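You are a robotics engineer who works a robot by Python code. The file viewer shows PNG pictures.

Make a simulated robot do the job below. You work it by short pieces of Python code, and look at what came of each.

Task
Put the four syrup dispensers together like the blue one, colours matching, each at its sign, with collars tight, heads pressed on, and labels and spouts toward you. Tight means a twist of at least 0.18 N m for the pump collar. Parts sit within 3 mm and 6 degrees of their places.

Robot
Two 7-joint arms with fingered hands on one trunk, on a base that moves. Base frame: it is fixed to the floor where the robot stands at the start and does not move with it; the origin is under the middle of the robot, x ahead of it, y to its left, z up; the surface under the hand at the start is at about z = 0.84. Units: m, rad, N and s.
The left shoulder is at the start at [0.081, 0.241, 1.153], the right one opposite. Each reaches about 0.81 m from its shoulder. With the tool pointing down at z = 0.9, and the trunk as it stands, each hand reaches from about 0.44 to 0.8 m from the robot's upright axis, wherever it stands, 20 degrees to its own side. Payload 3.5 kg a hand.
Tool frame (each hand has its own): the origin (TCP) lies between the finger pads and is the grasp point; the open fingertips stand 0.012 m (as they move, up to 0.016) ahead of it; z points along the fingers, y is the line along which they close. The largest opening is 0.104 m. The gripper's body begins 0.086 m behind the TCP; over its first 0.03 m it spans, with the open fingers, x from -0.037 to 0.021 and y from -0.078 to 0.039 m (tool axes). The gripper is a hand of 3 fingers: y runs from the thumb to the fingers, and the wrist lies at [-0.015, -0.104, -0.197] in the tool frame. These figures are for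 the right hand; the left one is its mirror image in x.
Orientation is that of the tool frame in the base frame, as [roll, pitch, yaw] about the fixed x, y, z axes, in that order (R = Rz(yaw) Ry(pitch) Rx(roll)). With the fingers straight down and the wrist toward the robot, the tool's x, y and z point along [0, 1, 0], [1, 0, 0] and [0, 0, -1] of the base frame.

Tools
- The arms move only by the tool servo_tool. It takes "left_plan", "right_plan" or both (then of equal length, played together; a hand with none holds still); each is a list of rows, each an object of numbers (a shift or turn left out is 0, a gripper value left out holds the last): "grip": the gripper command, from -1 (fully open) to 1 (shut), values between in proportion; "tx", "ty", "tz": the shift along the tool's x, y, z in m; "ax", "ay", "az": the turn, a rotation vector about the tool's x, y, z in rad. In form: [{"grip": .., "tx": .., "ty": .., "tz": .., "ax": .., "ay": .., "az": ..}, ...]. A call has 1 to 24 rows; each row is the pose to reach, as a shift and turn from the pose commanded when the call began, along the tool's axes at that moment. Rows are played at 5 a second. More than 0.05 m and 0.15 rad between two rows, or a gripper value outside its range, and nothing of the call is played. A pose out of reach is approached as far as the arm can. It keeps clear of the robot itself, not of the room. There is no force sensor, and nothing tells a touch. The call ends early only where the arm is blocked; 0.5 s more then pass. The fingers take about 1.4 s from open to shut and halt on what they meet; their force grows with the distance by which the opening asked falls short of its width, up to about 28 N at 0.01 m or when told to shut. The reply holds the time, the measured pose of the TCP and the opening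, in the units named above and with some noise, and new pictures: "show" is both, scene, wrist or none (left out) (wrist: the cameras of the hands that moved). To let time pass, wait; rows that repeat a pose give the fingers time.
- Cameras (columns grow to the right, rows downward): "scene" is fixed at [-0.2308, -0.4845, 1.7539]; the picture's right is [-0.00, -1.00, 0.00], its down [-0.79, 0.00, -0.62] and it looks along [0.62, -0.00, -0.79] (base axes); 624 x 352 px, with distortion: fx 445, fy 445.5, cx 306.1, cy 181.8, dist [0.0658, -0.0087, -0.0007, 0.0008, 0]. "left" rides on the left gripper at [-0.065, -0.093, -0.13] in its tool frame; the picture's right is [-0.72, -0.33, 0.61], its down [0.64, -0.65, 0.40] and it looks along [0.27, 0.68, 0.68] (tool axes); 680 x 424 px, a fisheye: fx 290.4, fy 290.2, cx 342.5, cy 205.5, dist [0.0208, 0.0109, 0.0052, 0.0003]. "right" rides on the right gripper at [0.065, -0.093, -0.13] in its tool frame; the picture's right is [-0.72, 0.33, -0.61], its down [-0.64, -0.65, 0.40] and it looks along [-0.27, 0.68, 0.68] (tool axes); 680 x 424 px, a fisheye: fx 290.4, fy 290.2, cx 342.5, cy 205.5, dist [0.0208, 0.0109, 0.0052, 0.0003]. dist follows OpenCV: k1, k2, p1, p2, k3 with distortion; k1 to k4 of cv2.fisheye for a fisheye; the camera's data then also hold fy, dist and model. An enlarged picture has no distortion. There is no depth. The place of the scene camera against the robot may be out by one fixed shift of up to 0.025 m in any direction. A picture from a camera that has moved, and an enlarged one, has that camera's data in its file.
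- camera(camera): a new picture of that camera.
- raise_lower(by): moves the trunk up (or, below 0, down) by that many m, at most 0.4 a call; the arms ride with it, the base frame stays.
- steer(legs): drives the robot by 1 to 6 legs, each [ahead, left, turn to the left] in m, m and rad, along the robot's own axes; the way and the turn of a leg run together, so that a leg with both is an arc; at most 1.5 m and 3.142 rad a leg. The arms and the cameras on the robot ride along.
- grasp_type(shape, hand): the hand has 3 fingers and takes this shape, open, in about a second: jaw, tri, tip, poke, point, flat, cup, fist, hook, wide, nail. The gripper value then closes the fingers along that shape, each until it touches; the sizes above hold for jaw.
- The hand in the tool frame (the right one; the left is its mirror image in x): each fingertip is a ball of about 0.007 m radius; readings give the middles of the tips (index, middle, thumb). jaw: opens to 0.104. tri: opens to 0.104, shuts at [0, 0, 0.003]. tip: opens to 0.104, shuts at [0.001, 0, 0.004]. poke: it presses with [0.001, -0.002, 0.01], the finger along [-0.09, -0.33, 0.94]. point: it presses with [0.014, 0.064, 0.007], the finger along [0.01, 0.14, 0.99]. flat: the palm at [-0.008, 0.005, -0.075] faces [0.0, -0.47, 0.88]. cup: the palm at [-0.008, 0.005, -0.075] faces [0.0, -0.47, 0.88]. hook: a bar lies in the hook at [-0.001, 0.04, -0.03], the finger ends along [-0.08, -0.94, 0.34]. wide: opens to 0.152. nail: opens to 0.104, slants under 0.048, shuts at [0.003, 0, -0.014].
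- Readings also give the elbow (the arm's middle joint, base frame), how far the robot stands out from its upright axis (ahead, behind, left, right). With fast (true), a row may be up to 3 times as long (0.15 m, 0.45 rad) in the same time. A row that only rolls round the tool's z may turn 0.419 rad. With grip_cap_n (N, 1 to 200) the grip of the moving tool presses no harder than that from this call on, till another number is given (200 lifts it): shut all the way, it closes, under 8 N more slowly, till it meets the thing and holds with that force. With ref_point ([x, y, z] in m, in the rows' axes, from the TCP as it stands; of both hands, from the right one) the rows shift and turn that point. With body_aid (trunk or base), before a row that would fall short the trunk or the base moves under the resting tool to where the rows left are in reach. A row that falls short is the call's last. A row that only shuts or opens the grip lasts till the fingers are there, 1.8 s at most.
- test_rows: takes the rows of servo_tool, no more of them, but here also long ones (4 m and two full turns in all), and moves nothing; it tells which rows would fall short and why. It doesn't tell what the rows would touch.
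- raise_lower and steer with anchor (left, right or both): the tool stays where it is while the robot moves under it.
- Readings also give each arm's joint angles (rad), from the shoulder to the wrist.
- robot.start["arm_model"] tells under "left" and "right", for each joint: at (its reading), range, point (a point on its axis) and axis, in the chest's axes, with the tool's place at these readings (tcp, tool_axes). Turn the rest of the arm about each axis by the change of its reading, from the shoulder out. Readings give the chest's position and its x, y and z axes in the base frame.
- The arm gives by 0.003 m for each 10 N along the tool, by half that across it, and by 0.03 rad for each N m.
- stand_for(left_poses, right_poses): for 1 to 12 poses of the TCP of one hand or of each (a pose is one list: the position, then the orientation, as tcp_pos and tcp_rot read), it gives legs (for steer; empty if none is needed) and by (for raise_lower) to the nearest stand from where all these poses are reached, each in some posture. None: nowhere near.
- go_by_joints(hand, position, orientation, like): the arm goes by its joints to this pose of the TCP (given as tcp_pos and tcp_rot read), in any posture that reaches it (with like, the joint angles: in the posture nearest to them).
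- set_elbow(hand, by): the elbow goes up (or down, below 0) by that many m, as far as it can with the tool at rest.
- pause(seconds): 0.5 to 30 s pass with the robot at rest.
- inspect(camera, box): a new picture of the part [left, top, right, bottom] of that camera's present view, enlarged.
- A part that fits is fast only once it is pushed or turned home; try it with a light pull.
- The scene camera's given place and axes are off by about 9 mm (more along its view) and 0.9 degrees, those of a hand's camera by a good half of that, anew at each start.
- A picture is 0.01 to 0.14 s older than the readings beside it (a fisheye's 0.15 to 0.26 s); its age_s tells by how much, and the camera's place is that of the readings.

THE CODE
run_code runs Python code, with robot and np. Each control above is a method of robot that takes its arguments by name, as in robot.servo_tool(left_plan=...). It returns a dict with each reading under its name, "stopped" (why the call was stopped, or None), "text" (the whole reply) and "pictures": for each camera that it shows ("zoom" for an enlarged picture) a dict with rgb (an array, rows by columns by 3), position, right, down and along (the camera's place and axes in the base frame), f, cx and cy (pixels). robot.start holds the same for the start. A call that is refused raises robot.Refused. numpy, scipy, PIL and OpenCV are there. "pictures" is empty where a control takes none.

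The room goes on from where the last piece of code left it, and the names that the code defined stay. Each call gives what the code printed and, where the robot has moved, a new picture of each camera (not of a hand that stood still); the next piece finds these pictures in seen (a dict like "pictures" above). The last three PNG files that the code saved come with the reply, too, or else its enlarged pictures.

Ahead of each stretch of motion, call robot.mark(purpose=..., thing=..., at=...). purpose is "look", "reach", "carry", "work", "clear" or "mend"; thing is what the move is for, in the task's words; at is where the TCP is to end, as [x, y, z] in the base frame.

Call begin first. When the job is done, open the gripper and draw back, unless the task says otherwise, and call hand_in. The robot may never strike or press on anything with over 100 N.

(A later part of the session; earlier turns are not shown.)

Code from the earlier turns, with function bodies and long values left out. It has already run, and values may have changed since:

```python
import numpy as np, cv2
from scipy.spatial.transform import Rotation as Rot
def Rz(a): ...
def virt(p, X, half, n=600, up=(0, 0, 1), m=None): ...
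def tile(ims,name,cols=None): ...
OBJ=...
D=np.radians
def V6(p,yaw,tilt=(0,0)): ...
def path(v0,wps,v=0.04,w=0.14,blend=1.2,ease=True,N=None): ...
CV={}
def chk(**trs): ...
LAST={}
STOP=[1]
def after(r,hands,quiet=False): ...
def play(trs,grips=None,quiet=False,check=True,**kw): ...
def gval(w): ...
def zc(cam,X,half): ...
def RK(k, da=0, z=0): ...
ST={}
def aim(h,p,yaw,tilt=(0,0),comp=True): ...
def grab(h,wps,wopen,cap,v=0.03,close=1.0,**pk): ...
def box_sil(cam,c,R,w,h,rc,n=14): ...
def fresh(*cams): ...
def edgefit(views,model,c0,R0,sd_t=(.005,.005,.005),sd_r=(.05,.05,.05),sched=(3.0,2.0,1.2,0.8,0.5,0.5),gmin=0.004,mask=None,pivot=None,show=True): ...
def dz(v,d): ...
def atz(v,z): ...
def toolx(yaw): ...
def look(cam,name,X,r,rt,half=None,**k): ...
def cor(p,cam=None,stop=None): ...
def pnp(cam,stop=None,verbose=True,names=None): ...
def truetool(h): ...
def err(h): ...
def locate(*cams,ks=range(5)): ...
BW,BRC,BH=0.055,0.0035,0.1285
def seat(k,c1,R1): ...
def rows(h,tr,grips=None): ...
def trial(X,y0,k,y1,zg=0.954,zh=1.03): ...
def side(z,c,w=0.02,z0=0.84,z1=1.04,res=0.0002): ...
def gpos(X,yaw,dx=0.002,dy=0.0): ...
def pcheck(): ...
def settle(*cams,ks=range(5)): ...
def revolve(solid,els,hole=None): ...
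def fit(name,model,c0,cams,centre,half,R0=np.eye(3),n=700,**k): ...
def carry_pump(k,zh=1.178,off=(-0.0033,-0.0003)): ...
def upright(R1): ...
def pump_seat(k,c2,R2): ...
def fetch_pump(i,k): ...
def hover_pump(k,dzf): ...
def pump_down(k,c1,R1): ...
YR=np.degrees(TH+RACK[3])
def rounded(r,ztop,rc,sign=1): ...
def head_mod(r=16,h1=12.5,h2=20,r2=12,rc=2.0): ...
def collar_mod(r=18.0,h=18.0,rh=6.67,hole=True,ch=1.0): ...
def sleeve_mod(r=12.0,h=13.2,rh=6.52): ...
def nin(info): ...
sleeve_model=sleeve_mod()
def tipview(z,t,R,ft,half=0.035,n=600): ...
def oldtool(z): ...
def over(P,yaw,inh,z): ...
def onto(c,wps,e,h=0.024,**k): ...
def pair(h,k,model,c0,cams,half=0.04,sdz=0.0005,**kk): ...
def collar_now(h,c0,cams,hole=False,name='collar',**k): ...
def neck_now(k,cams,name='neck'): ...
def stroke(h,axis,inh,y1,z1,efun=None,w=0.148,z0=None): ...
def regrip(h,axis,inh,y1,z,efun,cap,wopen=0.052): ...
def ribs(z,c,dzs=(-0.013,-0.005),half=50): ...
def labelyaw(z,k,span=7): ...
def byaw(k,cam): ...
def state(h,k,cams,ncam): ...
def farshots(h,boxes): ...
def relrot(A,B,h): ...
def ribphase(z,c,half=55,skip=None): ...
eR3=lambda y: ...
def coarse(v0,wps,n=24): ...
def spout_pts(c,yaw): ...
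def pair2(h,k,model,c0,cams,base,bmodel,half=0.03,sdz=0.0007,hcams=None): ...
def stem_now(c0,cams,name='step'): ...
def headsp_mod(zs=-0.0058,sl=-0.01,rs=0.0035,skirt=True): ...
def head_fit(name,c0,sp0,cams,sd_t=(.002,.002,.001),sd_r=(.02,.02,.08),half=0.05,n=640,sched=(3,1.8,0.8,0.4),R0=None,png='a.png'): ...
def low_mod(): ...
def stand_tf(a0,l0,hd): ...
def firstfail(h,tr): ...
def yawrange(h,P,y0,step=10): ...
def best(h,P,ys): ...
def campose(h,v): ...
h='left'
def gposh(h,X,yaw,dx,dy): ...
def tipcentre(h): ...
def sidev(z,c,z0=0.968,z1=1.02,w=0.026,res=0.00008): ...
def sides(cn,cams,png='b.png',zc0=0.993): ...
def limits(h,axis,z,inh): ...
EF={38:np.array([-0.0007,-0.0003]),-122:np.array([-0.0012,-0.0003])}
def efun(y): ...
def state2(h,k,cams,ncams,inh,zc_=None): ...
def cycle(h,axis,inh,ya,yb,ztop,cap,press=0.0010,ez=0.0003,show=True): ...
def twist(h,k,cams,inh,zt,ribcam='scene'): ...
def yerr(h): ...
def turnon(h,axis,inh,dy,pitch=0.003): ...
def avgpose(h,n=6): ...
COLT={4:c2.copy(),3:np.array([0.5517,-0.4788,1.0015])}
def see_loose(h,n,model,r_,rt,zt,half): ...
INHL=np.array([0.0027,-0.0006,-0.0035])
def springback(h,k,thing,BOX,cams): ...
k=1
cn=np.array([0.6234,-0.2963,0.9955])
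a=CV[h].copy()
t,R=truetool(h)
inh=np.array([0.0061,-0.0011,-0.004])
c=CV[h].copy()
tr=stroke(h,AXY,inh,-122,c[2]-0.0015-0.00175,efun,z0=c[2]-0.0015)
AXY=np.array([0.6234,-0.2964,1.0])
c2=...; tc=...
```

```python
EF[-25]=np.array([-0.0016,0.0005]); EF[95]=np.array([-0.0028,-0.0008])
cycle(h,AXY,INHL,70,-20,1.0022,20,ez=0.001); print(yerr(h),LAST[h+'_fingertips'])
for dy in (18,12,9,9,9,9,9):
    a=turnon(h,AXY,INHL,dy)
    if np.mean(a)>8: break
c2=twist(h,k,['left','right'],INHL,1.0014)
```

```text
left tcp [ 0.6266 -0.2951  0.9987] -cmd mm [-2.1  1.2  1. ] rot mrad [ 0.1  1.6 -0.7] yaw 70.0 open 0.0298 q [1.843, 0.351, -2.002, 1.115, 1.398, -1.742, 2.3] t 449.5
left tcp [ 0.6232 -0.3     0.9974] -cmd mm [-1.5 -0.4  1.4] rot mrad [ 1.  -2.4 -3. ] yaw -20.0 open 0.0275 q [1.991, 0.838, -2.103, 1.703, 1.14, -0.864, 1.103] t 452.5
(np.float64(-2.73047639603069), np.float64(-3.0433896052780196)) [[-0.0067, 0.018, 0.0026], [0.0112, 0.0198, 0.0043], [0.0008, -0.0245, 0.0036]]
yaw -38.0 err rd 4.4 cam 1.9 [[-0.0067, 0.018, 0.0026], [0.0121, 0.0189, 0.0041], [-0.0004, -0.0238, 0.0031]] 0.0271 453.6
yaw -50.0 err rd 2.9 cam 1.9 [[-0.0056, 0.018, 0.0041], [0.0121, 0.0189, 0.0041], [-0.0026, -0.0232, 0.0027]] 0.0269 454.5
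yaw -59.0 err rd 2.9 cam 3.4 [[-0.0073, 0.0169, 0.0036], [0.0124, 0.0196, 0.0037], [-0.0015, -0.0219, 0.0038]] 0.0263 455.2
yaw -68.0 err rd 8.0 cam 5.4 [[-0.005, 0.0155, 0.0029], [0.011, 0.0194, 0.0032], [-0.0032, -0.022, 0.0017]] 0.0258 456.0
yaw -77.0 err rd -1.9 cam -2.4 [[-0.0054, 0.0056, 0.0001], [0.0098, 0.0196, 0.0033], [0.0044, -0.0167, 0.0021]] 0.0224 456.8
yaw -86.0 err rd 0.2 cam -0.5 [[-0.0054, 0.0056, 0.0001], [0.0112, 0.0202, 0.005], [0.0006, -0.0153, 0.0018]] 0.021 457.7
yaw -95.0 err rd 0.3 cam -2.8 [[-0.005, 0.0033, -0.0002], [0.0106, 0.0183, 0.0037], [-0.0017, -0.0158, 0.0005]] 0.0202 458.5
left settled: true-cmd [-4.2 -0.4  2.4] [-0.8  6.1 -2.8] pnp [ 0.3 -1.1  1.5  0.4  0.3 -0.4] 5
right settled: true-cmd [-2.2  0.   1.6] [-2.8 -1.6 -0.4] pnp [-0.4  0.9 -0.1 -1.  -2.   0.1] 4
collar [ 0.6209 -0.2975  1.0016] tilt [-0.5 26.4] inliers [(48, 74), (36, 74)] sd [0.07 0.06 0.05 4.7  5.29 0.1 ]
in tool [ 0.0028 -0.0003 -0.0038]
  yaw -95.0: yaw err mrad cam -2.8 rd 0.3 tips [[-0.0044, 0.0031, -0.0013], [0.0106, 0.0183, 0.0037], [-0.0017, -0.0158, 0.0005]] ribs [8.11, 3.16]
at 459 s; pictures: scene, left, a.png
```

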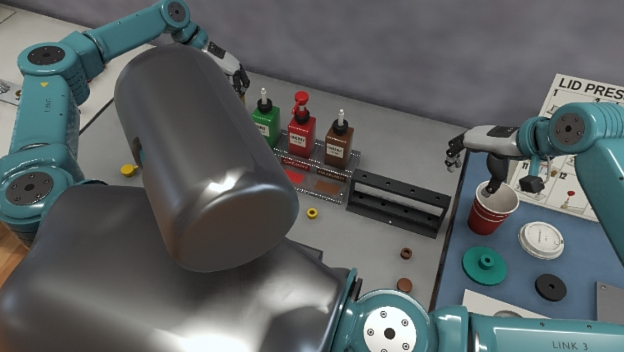

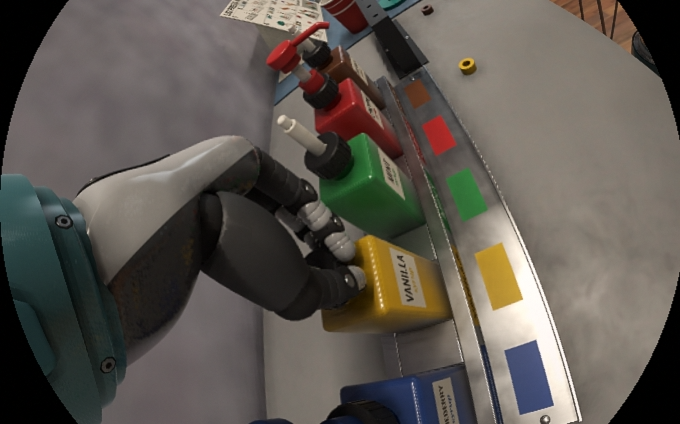

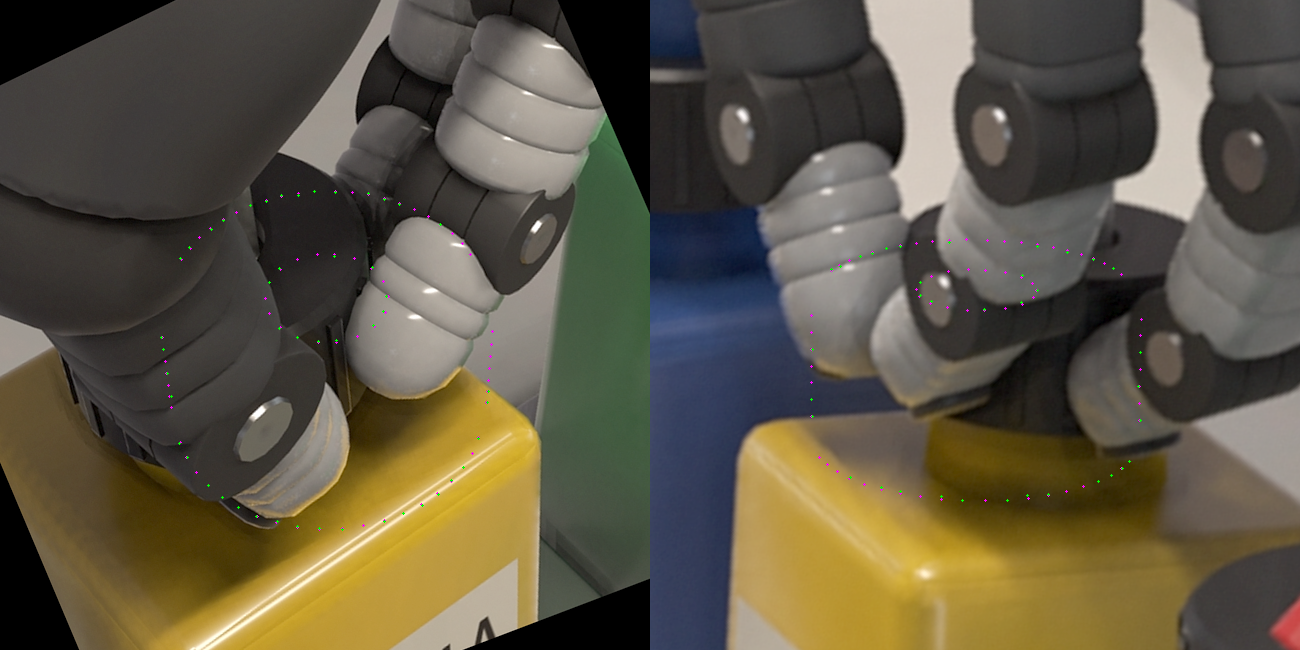

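```python
print(LAST['text'])
Pm=RK(1,0,0.93)
zl=zc('left',Pm,0.11); zr=zc('right',Pm,0.11)
tile([virt(zl,Pm,0.105,800),virt(zr,Pm,0.105,800)],'a.png')
def bottle_mod(cam,c,R):
    return box_sil(cam,c,R,BW-0.0004,0.128,0.0035)
vs=[virt(zl,Pm,0.105,900),virt(zr,Pm,0.105,900)]
best_=None
for tl in (0.04,0.07,0.1):
    R0=Rot.from_rotvec(tl*toolx(YR)).as_matrix()@Rz(D(YR-1))
    c_,R_,ov,info=edgefit(vs,bottle_mod,RK(1,-0.001,0.846+0.026*tl),R0,sd_t=(.002,.002,.003),sd_r=(.04,.04,.04),sched=(5,3,2,1,0.5),mask=lambda v,uv,n,k,W: W[:,2]>0.885)
    print(c_,Rz(D(YR)).T@(c_-RK(1))*1e3,'axis lean (a,l)',Rz(D(YR)).T@R_[:,2],info)
    if best_ is None or nin(info)>best_[0]: best_=(nin(info),c_,R_,ov)
tile(best_[3],'b.png')
```

```text
clock: 459.0
left_tcp_pos: [0.6183, -0.2976, 0.998]
left_tcp_rot: [-3.14, 0.007, -0.087]
left_opening: 0.0201
left_shape: jaw
left_fingertips: [[-0.0044, 0.0031, -0.0013], [0.0106, 0.0183, 0.0037], [-0.0017, -0.0158, 0.0005]]
left_joint angles: [1.656, 0.761, -1.655, 1.065, 2.189, -1.161, -1.143]
left_elbow: [0.4083, -0.0463, 1.2217]
right_tcp_pos: [0.259, -0.7794, 1.1258]
right_tcp_rot: [-3.14, 0.003, 2.234]
right_opening: 0.0568
right_shape: jaw
right_fingertips: [[0.0049, 0.035, 0.004], [-0.0113, 0.0361, 0.0041], [0.0004, -0.0365, 0.0029]]
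right_joint angles: [1.976, 1.389, -1.58, 1.958, 2.002, -1.225, -0.456]
right_elbow: [-0.0798, -0.8859, 1.2521]
trunk travel left (down, up): [-0.321, 0.433]
robot x, y, heading: [-0.0198, -0.3411, -0.364]
stands out: [0.621, 0.24, 0.49, 0.596]
chest position: [0.0149, -0.354, 1.2295]
chest axes: [[0.929, -0.3539, -0.1078], [0.356, 0.9345, 0.0002], [0.1007, -0.0385, 0.9942]]
[ 0.6217 -0.295   0.8484] [ -1.5034   0.9354 848.4224] axis lean (a,l) [0.0767 0.0217 0.9968] inliers [(30, 112), (43, 112)] sd [0.15 0.18 0.06 1.95 1.74 3.07]
[ 0.6208 -0.2965  0.8486] [ -1.747   -0.8178 848.5509] axis lean (a,l) [0.084  0.0389 0.9957] inliers [(46, 112), (40, 112)] sd [0.13 0.17 0.08 1.88 1.45 3.52]
[ 0.6208 -0.2963  0.8487] [ -1.8515  -0.6971 848.724 ] axis lean (a,l) [0.0843 0.0382 0.9957] inliers [(38, 112), (45, 112)] sd [0.13 0.18 0.07 1.92 1.41 3.2 ]
at 459 s; pictures: a.png, b.png
```

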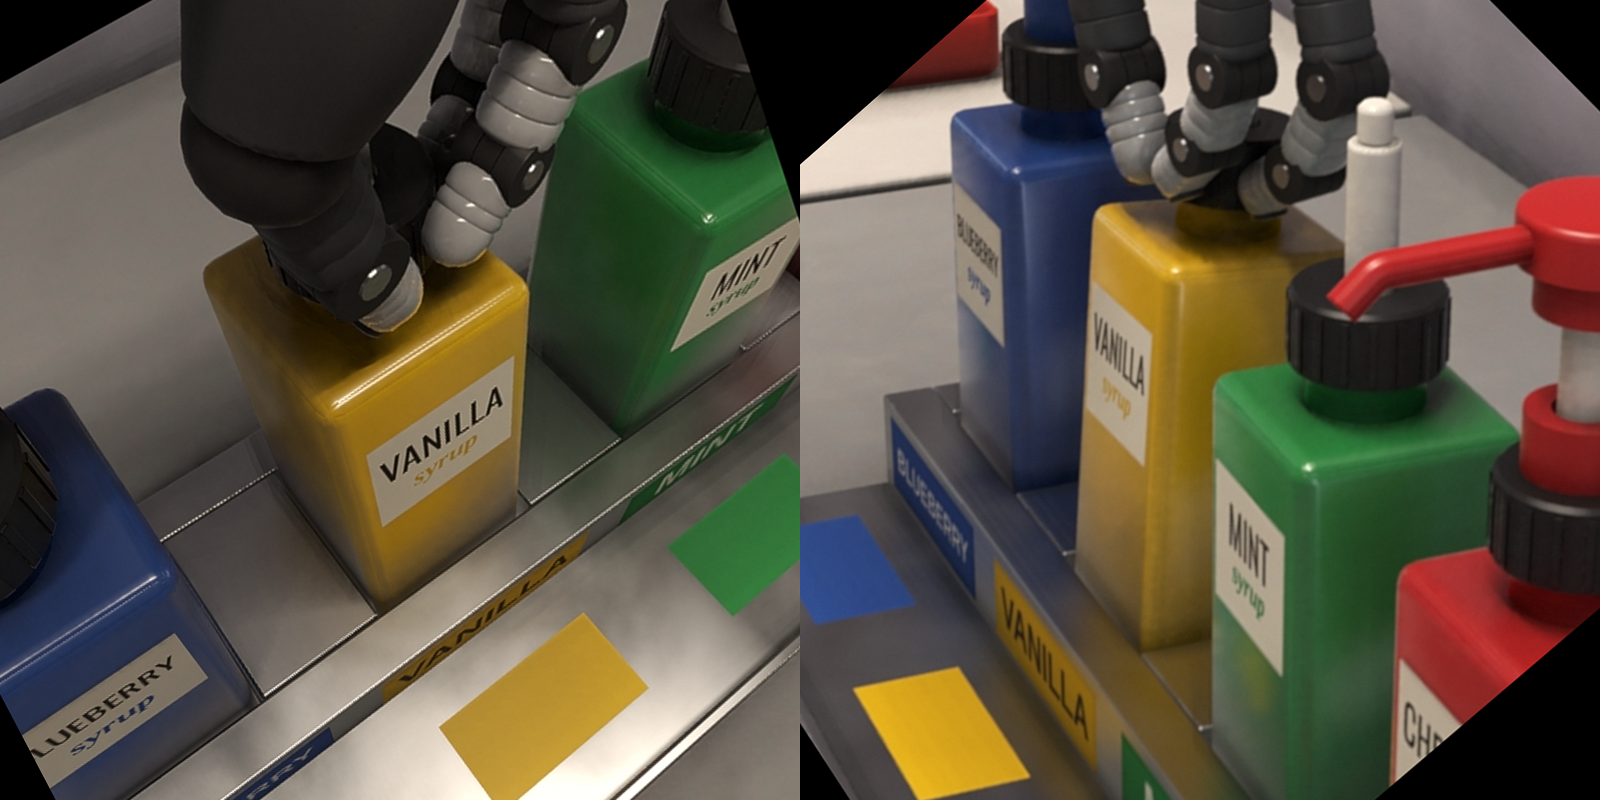

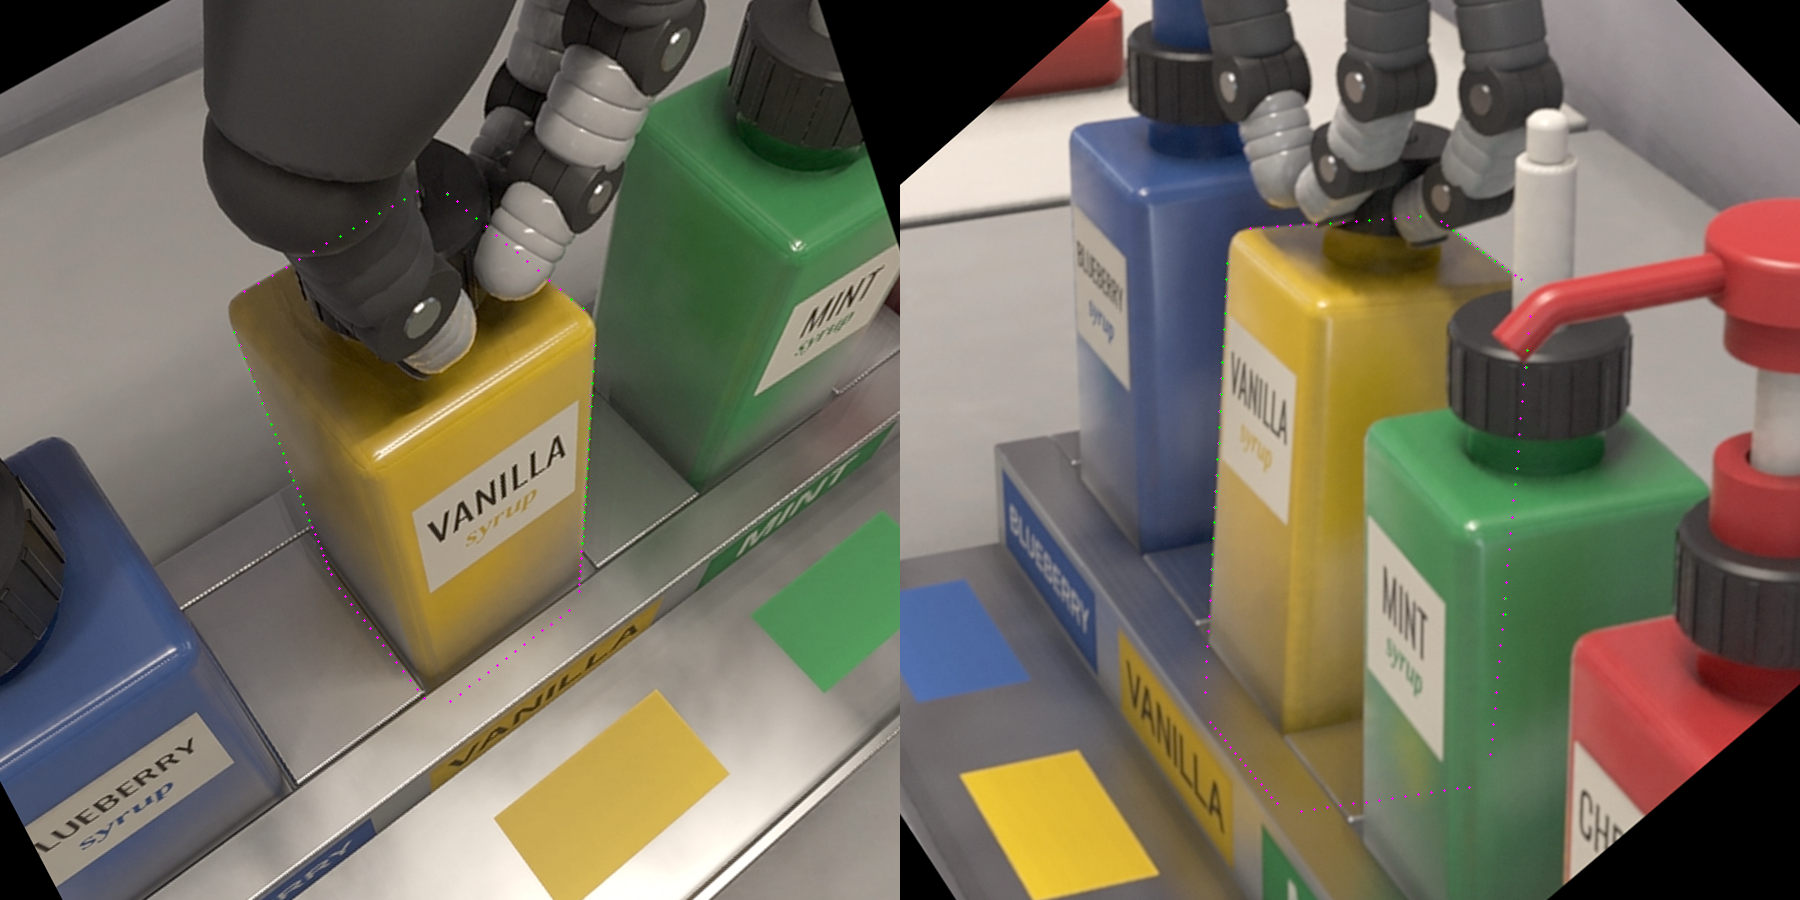

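```python
robot.mark(purpose='mend',thing='yellow bottle leaning after the grip slipped off its collar',at=[float(x) for x in CV[h][:3]])
c=CV[h].copy()
play({h:np.array([c,c,c,c])},{h:[gval(0.028),gval(0.036),gval(0.044),gval(0.058)]})
settle('left','right','scene')
zl=zc('left',Pm,0.11); zr=zc('right',Pm,0.11); vs=[virt(zl,Pm,0.105,900),virt(zr,Pm,0.105,900)]
c_,R_,ov,info=edgefit(vs,bottle_mod,RK(1,0,0.846),Rz(D(YR-1)),sd_t=(.002,.002,.001),sd_r=(.02,.02,.04),sched=(4,3,2,1,0.5),mask=lambda v,uv,n,k,W: W[:,2]>0.885)
print(c_,Rz(D(YR)).T@(c_-RK(1))*1e3,'axis lean (a,l)',Rz(D(YR)).T@R_[:,2],info); tile(ov,'b.png')
c2,R2=collar_now(h,[*RK(1)[:2],1.0015],['left','right'],True); print([ribphase(cor(ST['collar',c_,STOP[0]]),c2) for c_ in ['left','right']],byaw(1,'left'))
```

```text
left tcp [ 0.6213 -0.2975  0.9962] -cmd mm [-1.  -0.3  0.9] rot mrad [ 1.4  3.1 -1.9] yaw -95.0 open 0.0563 q [1.655, 0.756, -1.653, 1.056, 2.189, -1.161, -1.148] t 461.3
left settled: true-cmd [-1.8 -1.   0.7] [ 0.6  4.8 -1.8] pnp [ 0.3 -0.7  0.4  1.2  0.5 -1.4] 5
right settled: true-cmd [-1.4  0.1  0.6] [-2.5 -2.2 -0.5] pnp [0.6 0.2 0.  1.8 3.1 0.4] 4
[ 0.6214 -0.2966  0.8454] [ -1.2107  -0.7171 845.3715] axis lean (a,l) [-0.0008  0.002   1.    ] inliers [(36, 112), (39, 112)] sd [0.12 0.2  0.07 2.08 1.34 2.39]
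collar [ 0.6221 -0.2969  1.0013] tilt [ 1.4 12.4] inliers [(62, 74), (53, 74)] sd [0.05 0.05 0.04 3.72 3.7  0.1 ]
in tool [ 0.0014 -0.0014 -0.0053]
[12.6, 13.92] [np.float64(0.1), np.float64(0.1)]
at 462 s; pictures: scene, left, b.png, a.png
```

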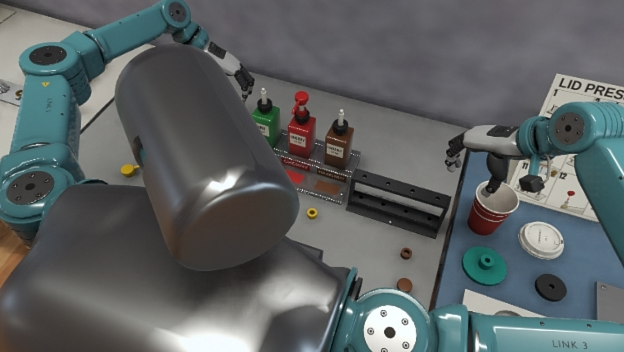

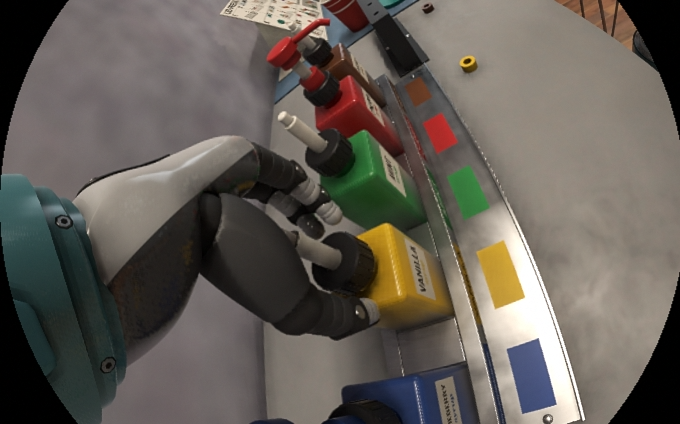

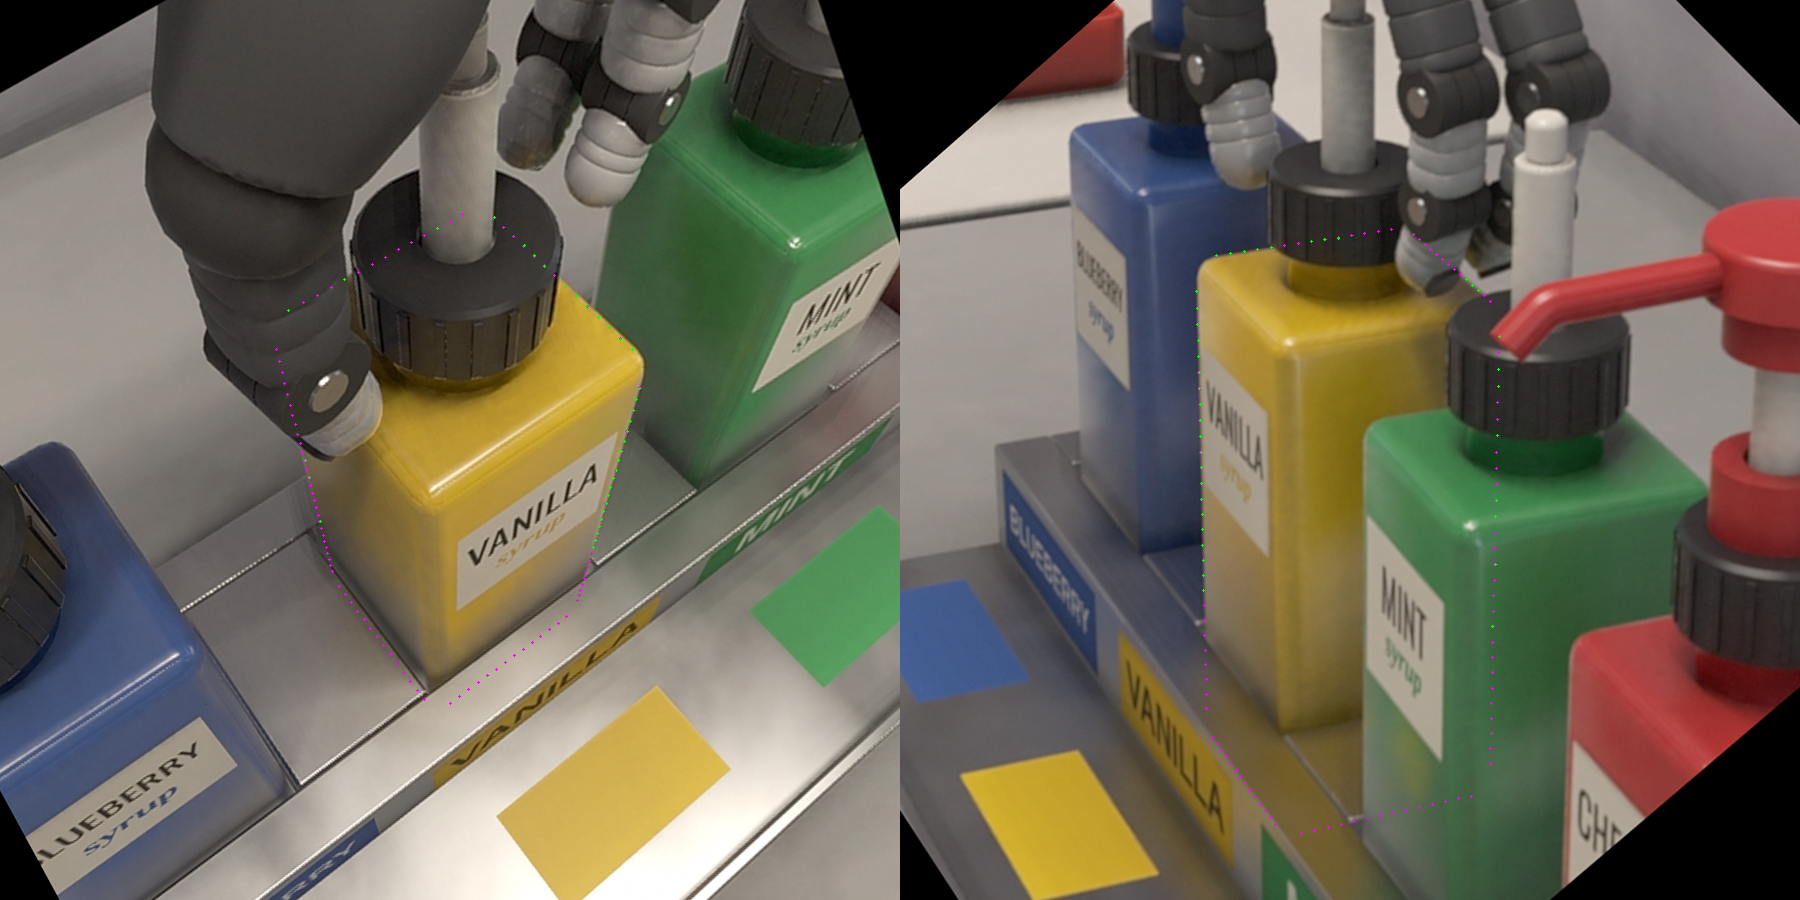

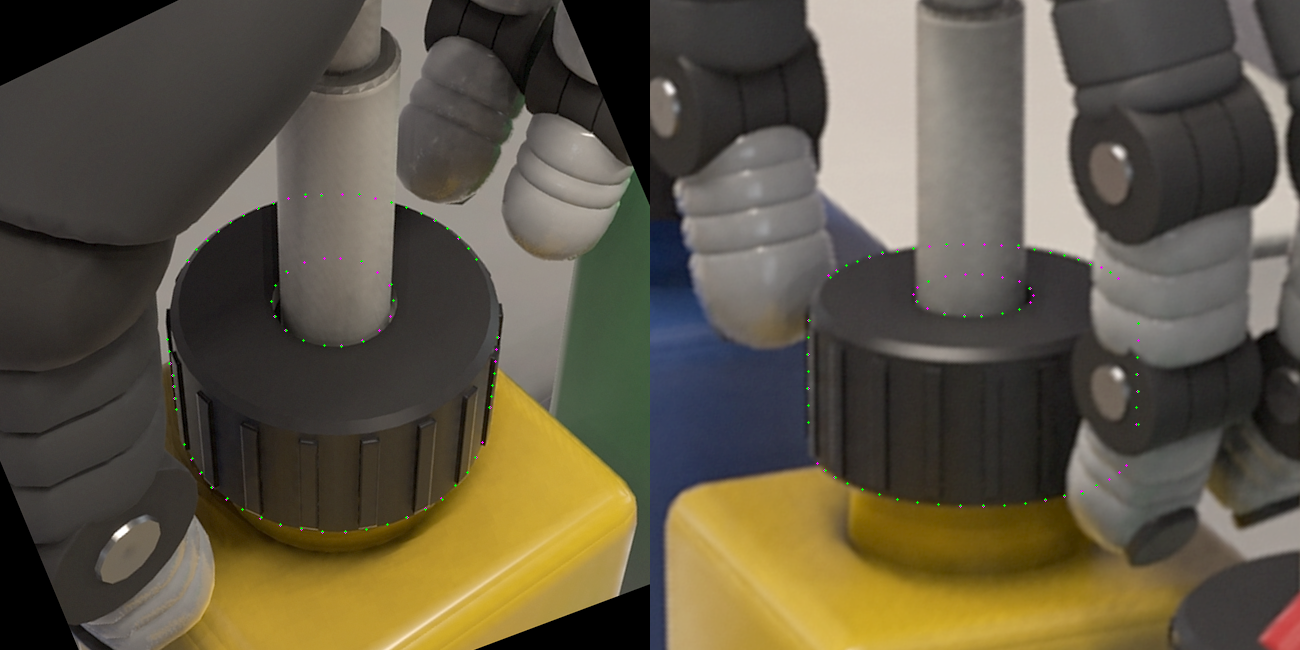

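```python
AXY=np.array([0.6223,-0.2967,1.0]); INH0=np.array([0.0003,-0.0004,-0.0042])
c=CV[h].copy(); e=over(AXY,-80,INH0,1.0013-0.0042-0.0008); e[:2]-=[-0.0014,-0.0004]
robot.mark(purpose='work',thing='tighten the pump collar on the yellow bottle',at=[float(x) for x in e[:3]])
play({h:np.array([(c+e)/2,e,e,e])},{h:[gval(0.054),gval(0.05),gval(0.05),1.0]},grip_cap_n=21)
r=robot.pause(seconds=0.5); after(r,[h],quiet=True); print(yerr(h),tipcentre(h),LAST[h+'_fingertips'],LAST[h+'_opening'])
base=np.mean(yerr(h)); inh=np.array([*tipcentre(h)[0],-0.004]); inh[0]=(inh[0]+INH0[0])/2
for dy in (8,6,5,5,5):
    a=turnon(h,AXY,inh,dy,pitch=0); tc,_=tipcentre(h); print('   ',tc)
    if np.mean(a)>9 or tc[0]>0.007 or LAST[h+'_fingertips'][0][1]<0.0135: break
c2=twist(h,k,['left','right'],np.array([*tc,-0.004]),1.0014)
```

```text
left tcp [ 0.6221 -0.2965  0.9965] -cmd mm [-1.4  0.2  0.2] rot mrad [-5.   3.6 -5.7] yaw -80.0 open 0.0276 q [1.745, 0.852, -1.782, 1.265, 2.124, -0.932, -0.817] t 464.3
(np.float64(-4.52373986386112), np.float64(-5.4725789739521495)) (array([ 0.0011, -0.0009]), np.float64(0.022769668783063742)) [[-0.0078, 0.0201, 0.0038], [0.0107, 0.0198, 0.0042], [0.0001, -0.0236, 0.0041]] 0.0267
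yaw -88.0 err rd 2.1 cam 1.7 [[-0.0065, 0.0203, 0.0033], [0.011, 0.019, 0.0037], [-0.0027, -0.0229, 0.0025]] 0.0266 465.6
    [ 0.0007 -0.0008]
yaw -94.0 err rd 6.8 cam 4.6 [[-0.0065, 0.0203, 0.0033], [0.011, 0.019, 0.0037], [-0.0052, -0.0226, 0.0038]] 0.0268 466.4
    [ 0.0007 -0.001 ]
yaw -99.0 err rd 11.1 cam 9.3 [[-0.0065, 0.0203, 0.0033], [0.011, 0.019, 0.0037], [-0.0052, -0.0226, 0.0038]] 0.0265 467.5
    [ 0.0007 -0.001 ]
left settled: true-cmd [-1.9 -1.   1. ] [-3.7 -0.7 10.6] pnp [ 0.5 -0.1  1.3  0.8 -1.1 -0.5] 5
right settled: true-cmd [-1.3  0.1  0.6] [-2.6 -2.  -0.5] pnp [0.6 0.3 0.  1.7 3.1 0.3] 4
collar [ 0.6217 -0.2968  1.0016] tilt [4.8 1.4] inliers [(49, 74), (43, 74)] sd [0.06 0.06 0.04 4.15 4.55 0.1 ]
in tool [ 0.0003 -0.0007 -0.0043]
  yaw -99.0: yaw err mrad cam 10.6 rd 11.1 tips [[-0.0065, 0.0203, 0.0033], [0.011, 0.019, 0.0037], [-0.0042, -0.0216, 0.0027]] ribs [7.21, 12.05]
at 468 s; pictures: scene, left, a.png
```

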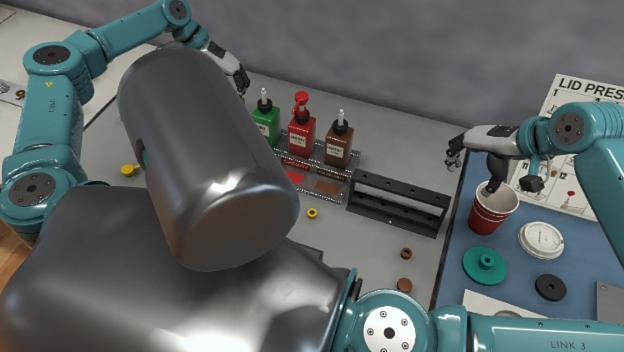

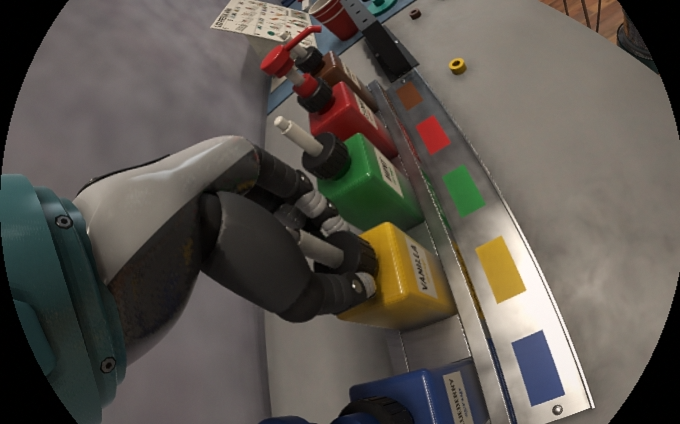

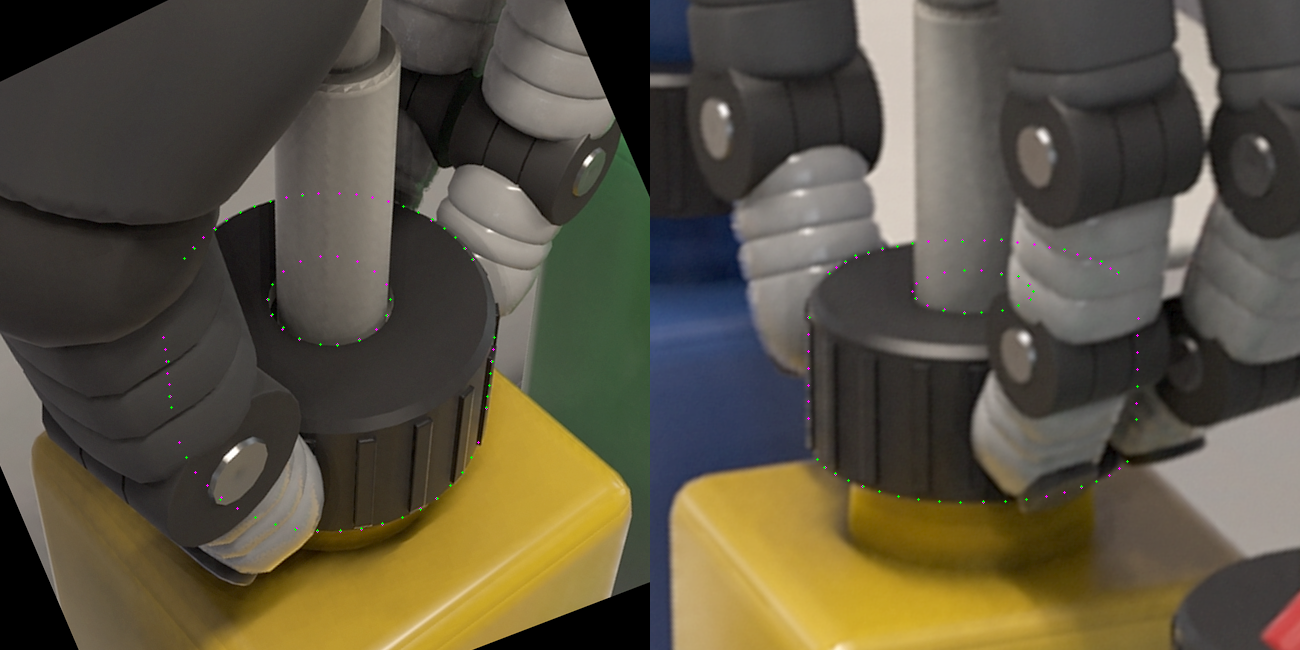

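```python
COLT[1]=springback(h,k,'yellow pump collar',[[210,0,330,45],[330,0,430,40],[590,0,660,90]],['left','right'])
print(byaw(1,'left'))
c=CV[h].copy(); X=OBJ['sl_yellow']; print(X)
for yk,yp in ((-95,-90),(-70,-70),(-40,-40),(-20,0),(-60,-30)):
    hov=V6([*gposh(h,X,yk,0.0022,0.0006)[:2],0.874],yk)
    wps=[atz(c,1.085),V6([0.52,-0.36,1.07],(yk-99)/2),V6([0.40,-0.475,0.97],yk),atz(hov,0.92),atz(hov,0.851)]
    e=over(COLT[1],yp,INHL,1.064)
    w2=[atz(hov,0.92),V6([0.46,-0.40,1.05],(yk+yp)/2),atz(e,1.09),atz(e,1.013)]
    print(yk,yp,chk(left=coarse(c,wps+w2)))
```

```text
left tcp [ 0.6211 -0.2968  0.9975] -cmd mm [-2.1 -0.3  1.2] rot mrad [-3.  -2.  -0.4] yaw -99.0 open 0.0554 q [1.672, 0.737, -1.669, 1.014, 2.227, -1.211, -1.232] t 469.4
left settled: true-cmd [-2.7 -1.1  1. ] [-3.2 -1.3 -1.8] pnp [ 0.1 -0.5  0.5  1.4  0.9  0.4] 5
right settled: true-cmd [-1.4  0.1  0.6] [-2.6 -2.1 -0.5] pnp [0.6 0.2 0.  1.7 3.1 0.4] 4
before (np.float64(11.079632679489526), np.float64(10.307827627415557)) after (np.float64(0.07804002503242202), np.float64(-0.3934745601718356)) (array([  0.58,  -0.47, -11.91]), 151, 0.13) [ 0.    -0.005  0.001 -0.007  0.003 -0.01  -0.014]
collar [ 0.6229 -0.2965  1.0015] tilt [1.8 3.7] inliers [(59, 74), (51, 74)] sd [0.06 0.05 0.04 3.79 4.34 0.1 ]
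in tool [ 0.0021 -0.0014 -0.0042]
neck [ 0.6234 -0.2958  0.9953] tilt [-1.7 -1.9] inliers [(36, 86), (50, 86)] sd [0.07 0.08 0.06 1.9  1.45 3.32]
  bottle yaw-rack 1.0 off pocket (a,l) [0.3 0.8]
[np.float64(-2.3), np.float64(-1.9)]
[ 0.3666 -0.5052  0.8526]
-95 -90 (True, 'every row is in reach')
-70 -70 (True, 'every row is in reach')
-40 -40 (True, 'every row is in reach')
-20 0 (True, 'every row is in reach')
-60 -30 (True, 'every row is in reach')
at 470 s; pictures: scene, left, a.png, b.png
```

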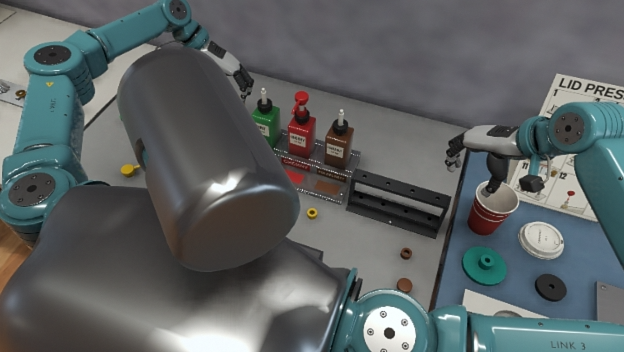

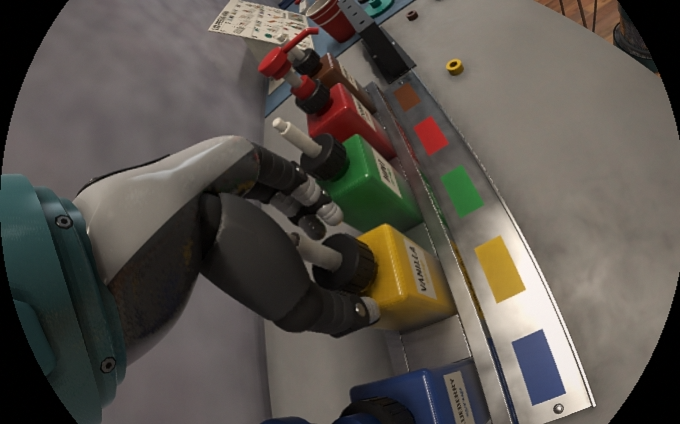

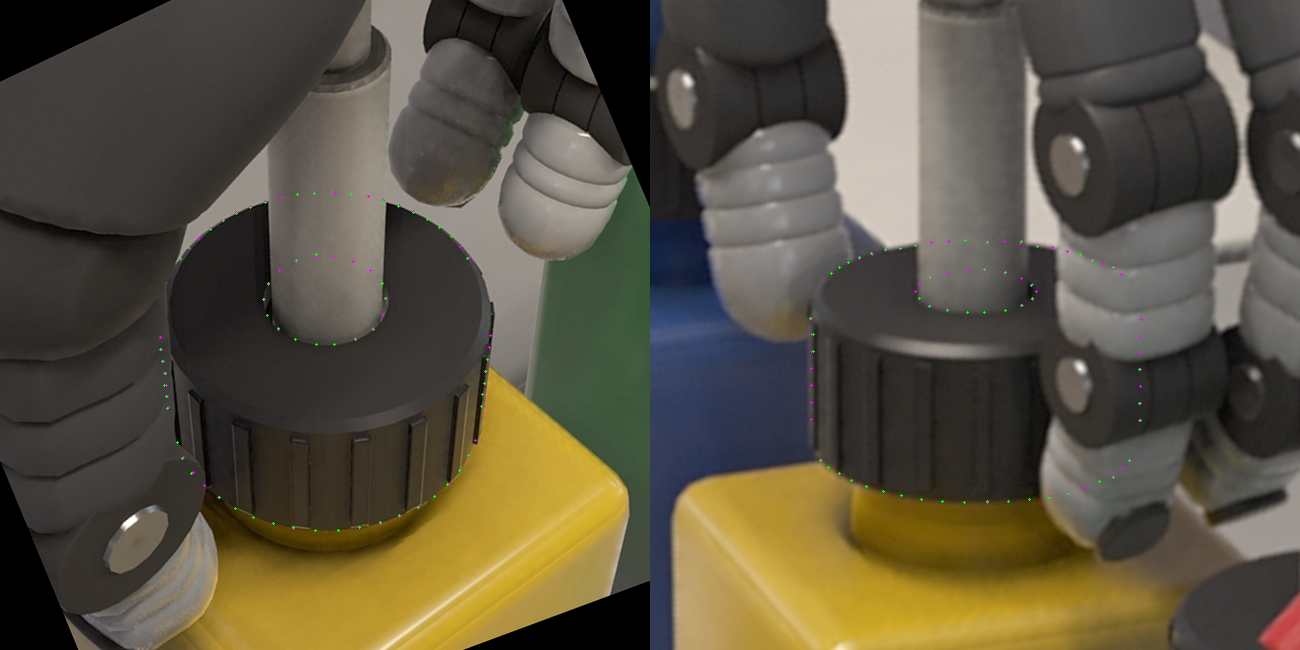

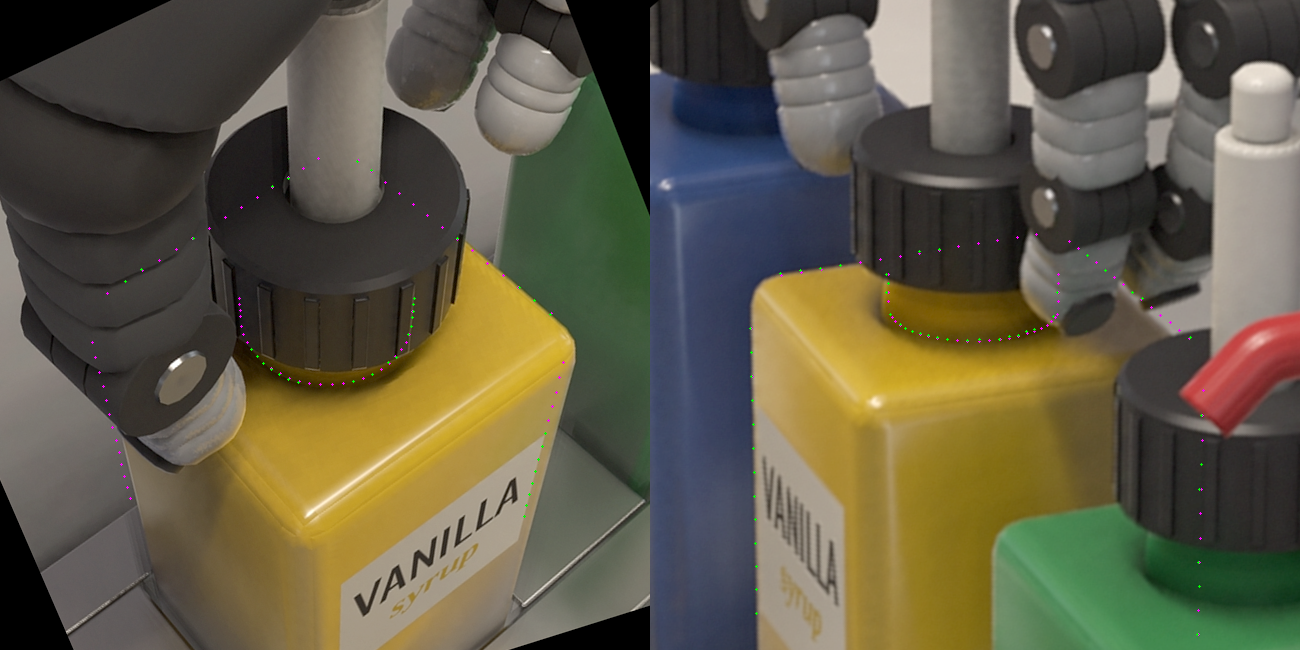

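```python
yk=-72; hov=V6([*gposh(h,X,yk,0.0020,0.0006)[:2],0.874],yk); hov[:2]-=[-0.0015,0]
wps=[atz(c,1.085),V6([0.52,-0.355,1.08],-88),V6([0.40,-0.475,0.98],-75),atz(hov,0.92),hov]
tr=path(c,wps,v=0.044,blend=1.0); print(np.round(np.c_[tr[:,:3],np.degrees(tr[:,3])],3))
robot.mark(purpose='reach',thing='yellow sleeve',at=[float(X[0]),float(X[1]),0.854])
play({h:tr},{h:[gval(0.056)]*4+[gval(0.046)]})
c1=see_loose(h,'sl_yellow',sleeve_model,0.00652,'sl_in',0.853,0.028)
assert np.linalg.norm(c1-OBJ['sl_yellow'])<0.003
g=aim(h,[*gposh(h,c1,yk,0.0018,0.0008)[:2],0.8538],yk); g[4:]=0
grab(h,[g],0.042,9); print(tipcentre(h),LAST[h+'_fingertips'])
fresh('left'); t,R=truetool(h); ims=[]
f=look(h,'held',[*c1[:2],0.853],0.00652,'sl_in',add=False,tol=0.004,rtol=0.04)
c1,R1,ov=fit('held',sleeve_model,f['c'],['left'],-0.006,0.028,n=600,sd_t=(.001,.001,.0008),sd_r=(.02,.02,1e-4),sched=(1.2,0.8,0.4)); tile(ov,'c.png')
inh=R.T@(c1-t); print(inh)
```

```text
[[  0.623  -0.297   1.015 -99.   ]
 [  0.623  -0.297   1.049 -98.954]
 [  0.603  -0.308   1.081 -96.864]
 [  0.568  -0.328   1.082 -93.107]
 [  0.533  -0.349   1.078 -89.411]
 [  0.503  -0.373   1.065 -86.153]
 [  0.478  -0.397   1.045 -83.409]
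 [  0.453  -0.422   1.024 -80.715]
 [  0.428  -0.447   1.003 -78.021]
 [  0.404  -0.471   0.98  -75.534]
 [  0.384  -0.49    0.951 -73.55 ]
 [  0.37   -0.503   0.914 -72.367]
 [  0.366  -0.506   0.886 -72.   ]
 [  0.366  -0.506   0.874 -72.   ]]
left tcp [ 0.3667 -0.5077  0.8758] -cmd mm [ 0.3 -1.4  1.8] rot mrad [-4.   3.6 -5.5] yaw -72.0 open 0.0464 q [1.592, 0.38, -1.997, 1.911, 0.712, -0.744, 1.07] t 473.8
left settled: true-cmd [-0.1 -1.   0.8] [-3.6  5.7 -4.4] pnp [ 0.8  0.3  0.2 -0.4  1.8 -1.7] 1
sl_yellow left 240 [ 0.3666 -0.505   0.853 ] r 6.52 q 1.00
sl_yellow [ 0.3668 -0.5052  0.8528] tilt [0. 0.] inliers [(75, 78)] sd [0.11 0.09 0.18 0.1  0.1  0.1 ]
in tool [ 0.0014 -0.0019  0.022 ] vs map [ 0.2668 -0.0114  0.2237]
left tcp [ 0.3651 -0.5051  0.8534] -cmd mm [-0.4  0.4  0.4] rot mrad [-3.2  4.  -0.7] yaw -71.7 open 0.0163 q [1.532, 0.374, -1.998, 1.88, 0.651, -0.742, 1.086] t 476.6
(array([ 0.0031, -0.0023]), np.float64(0.017822262090570168)) [[-0.0064, 0.0128, 0.0041], [0.0105, 0.0139, 0.0041], [-0.0003, -0.0198, 0.0032]]
held left 241 [ 0.3657 -0.5006  0.853 ] r 6.46 q 0.74
held [ 0.366  -0.5006  0.8527] tilt [ 6.8 10.6] inliers [(56, 78)] sd [0.33 0.26 0.47 8.62 6.37 0.1 ]
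[ 0.0022 -0.004   0.0007]
at 477 s; pictures: scene, left, a.png, c.png
```

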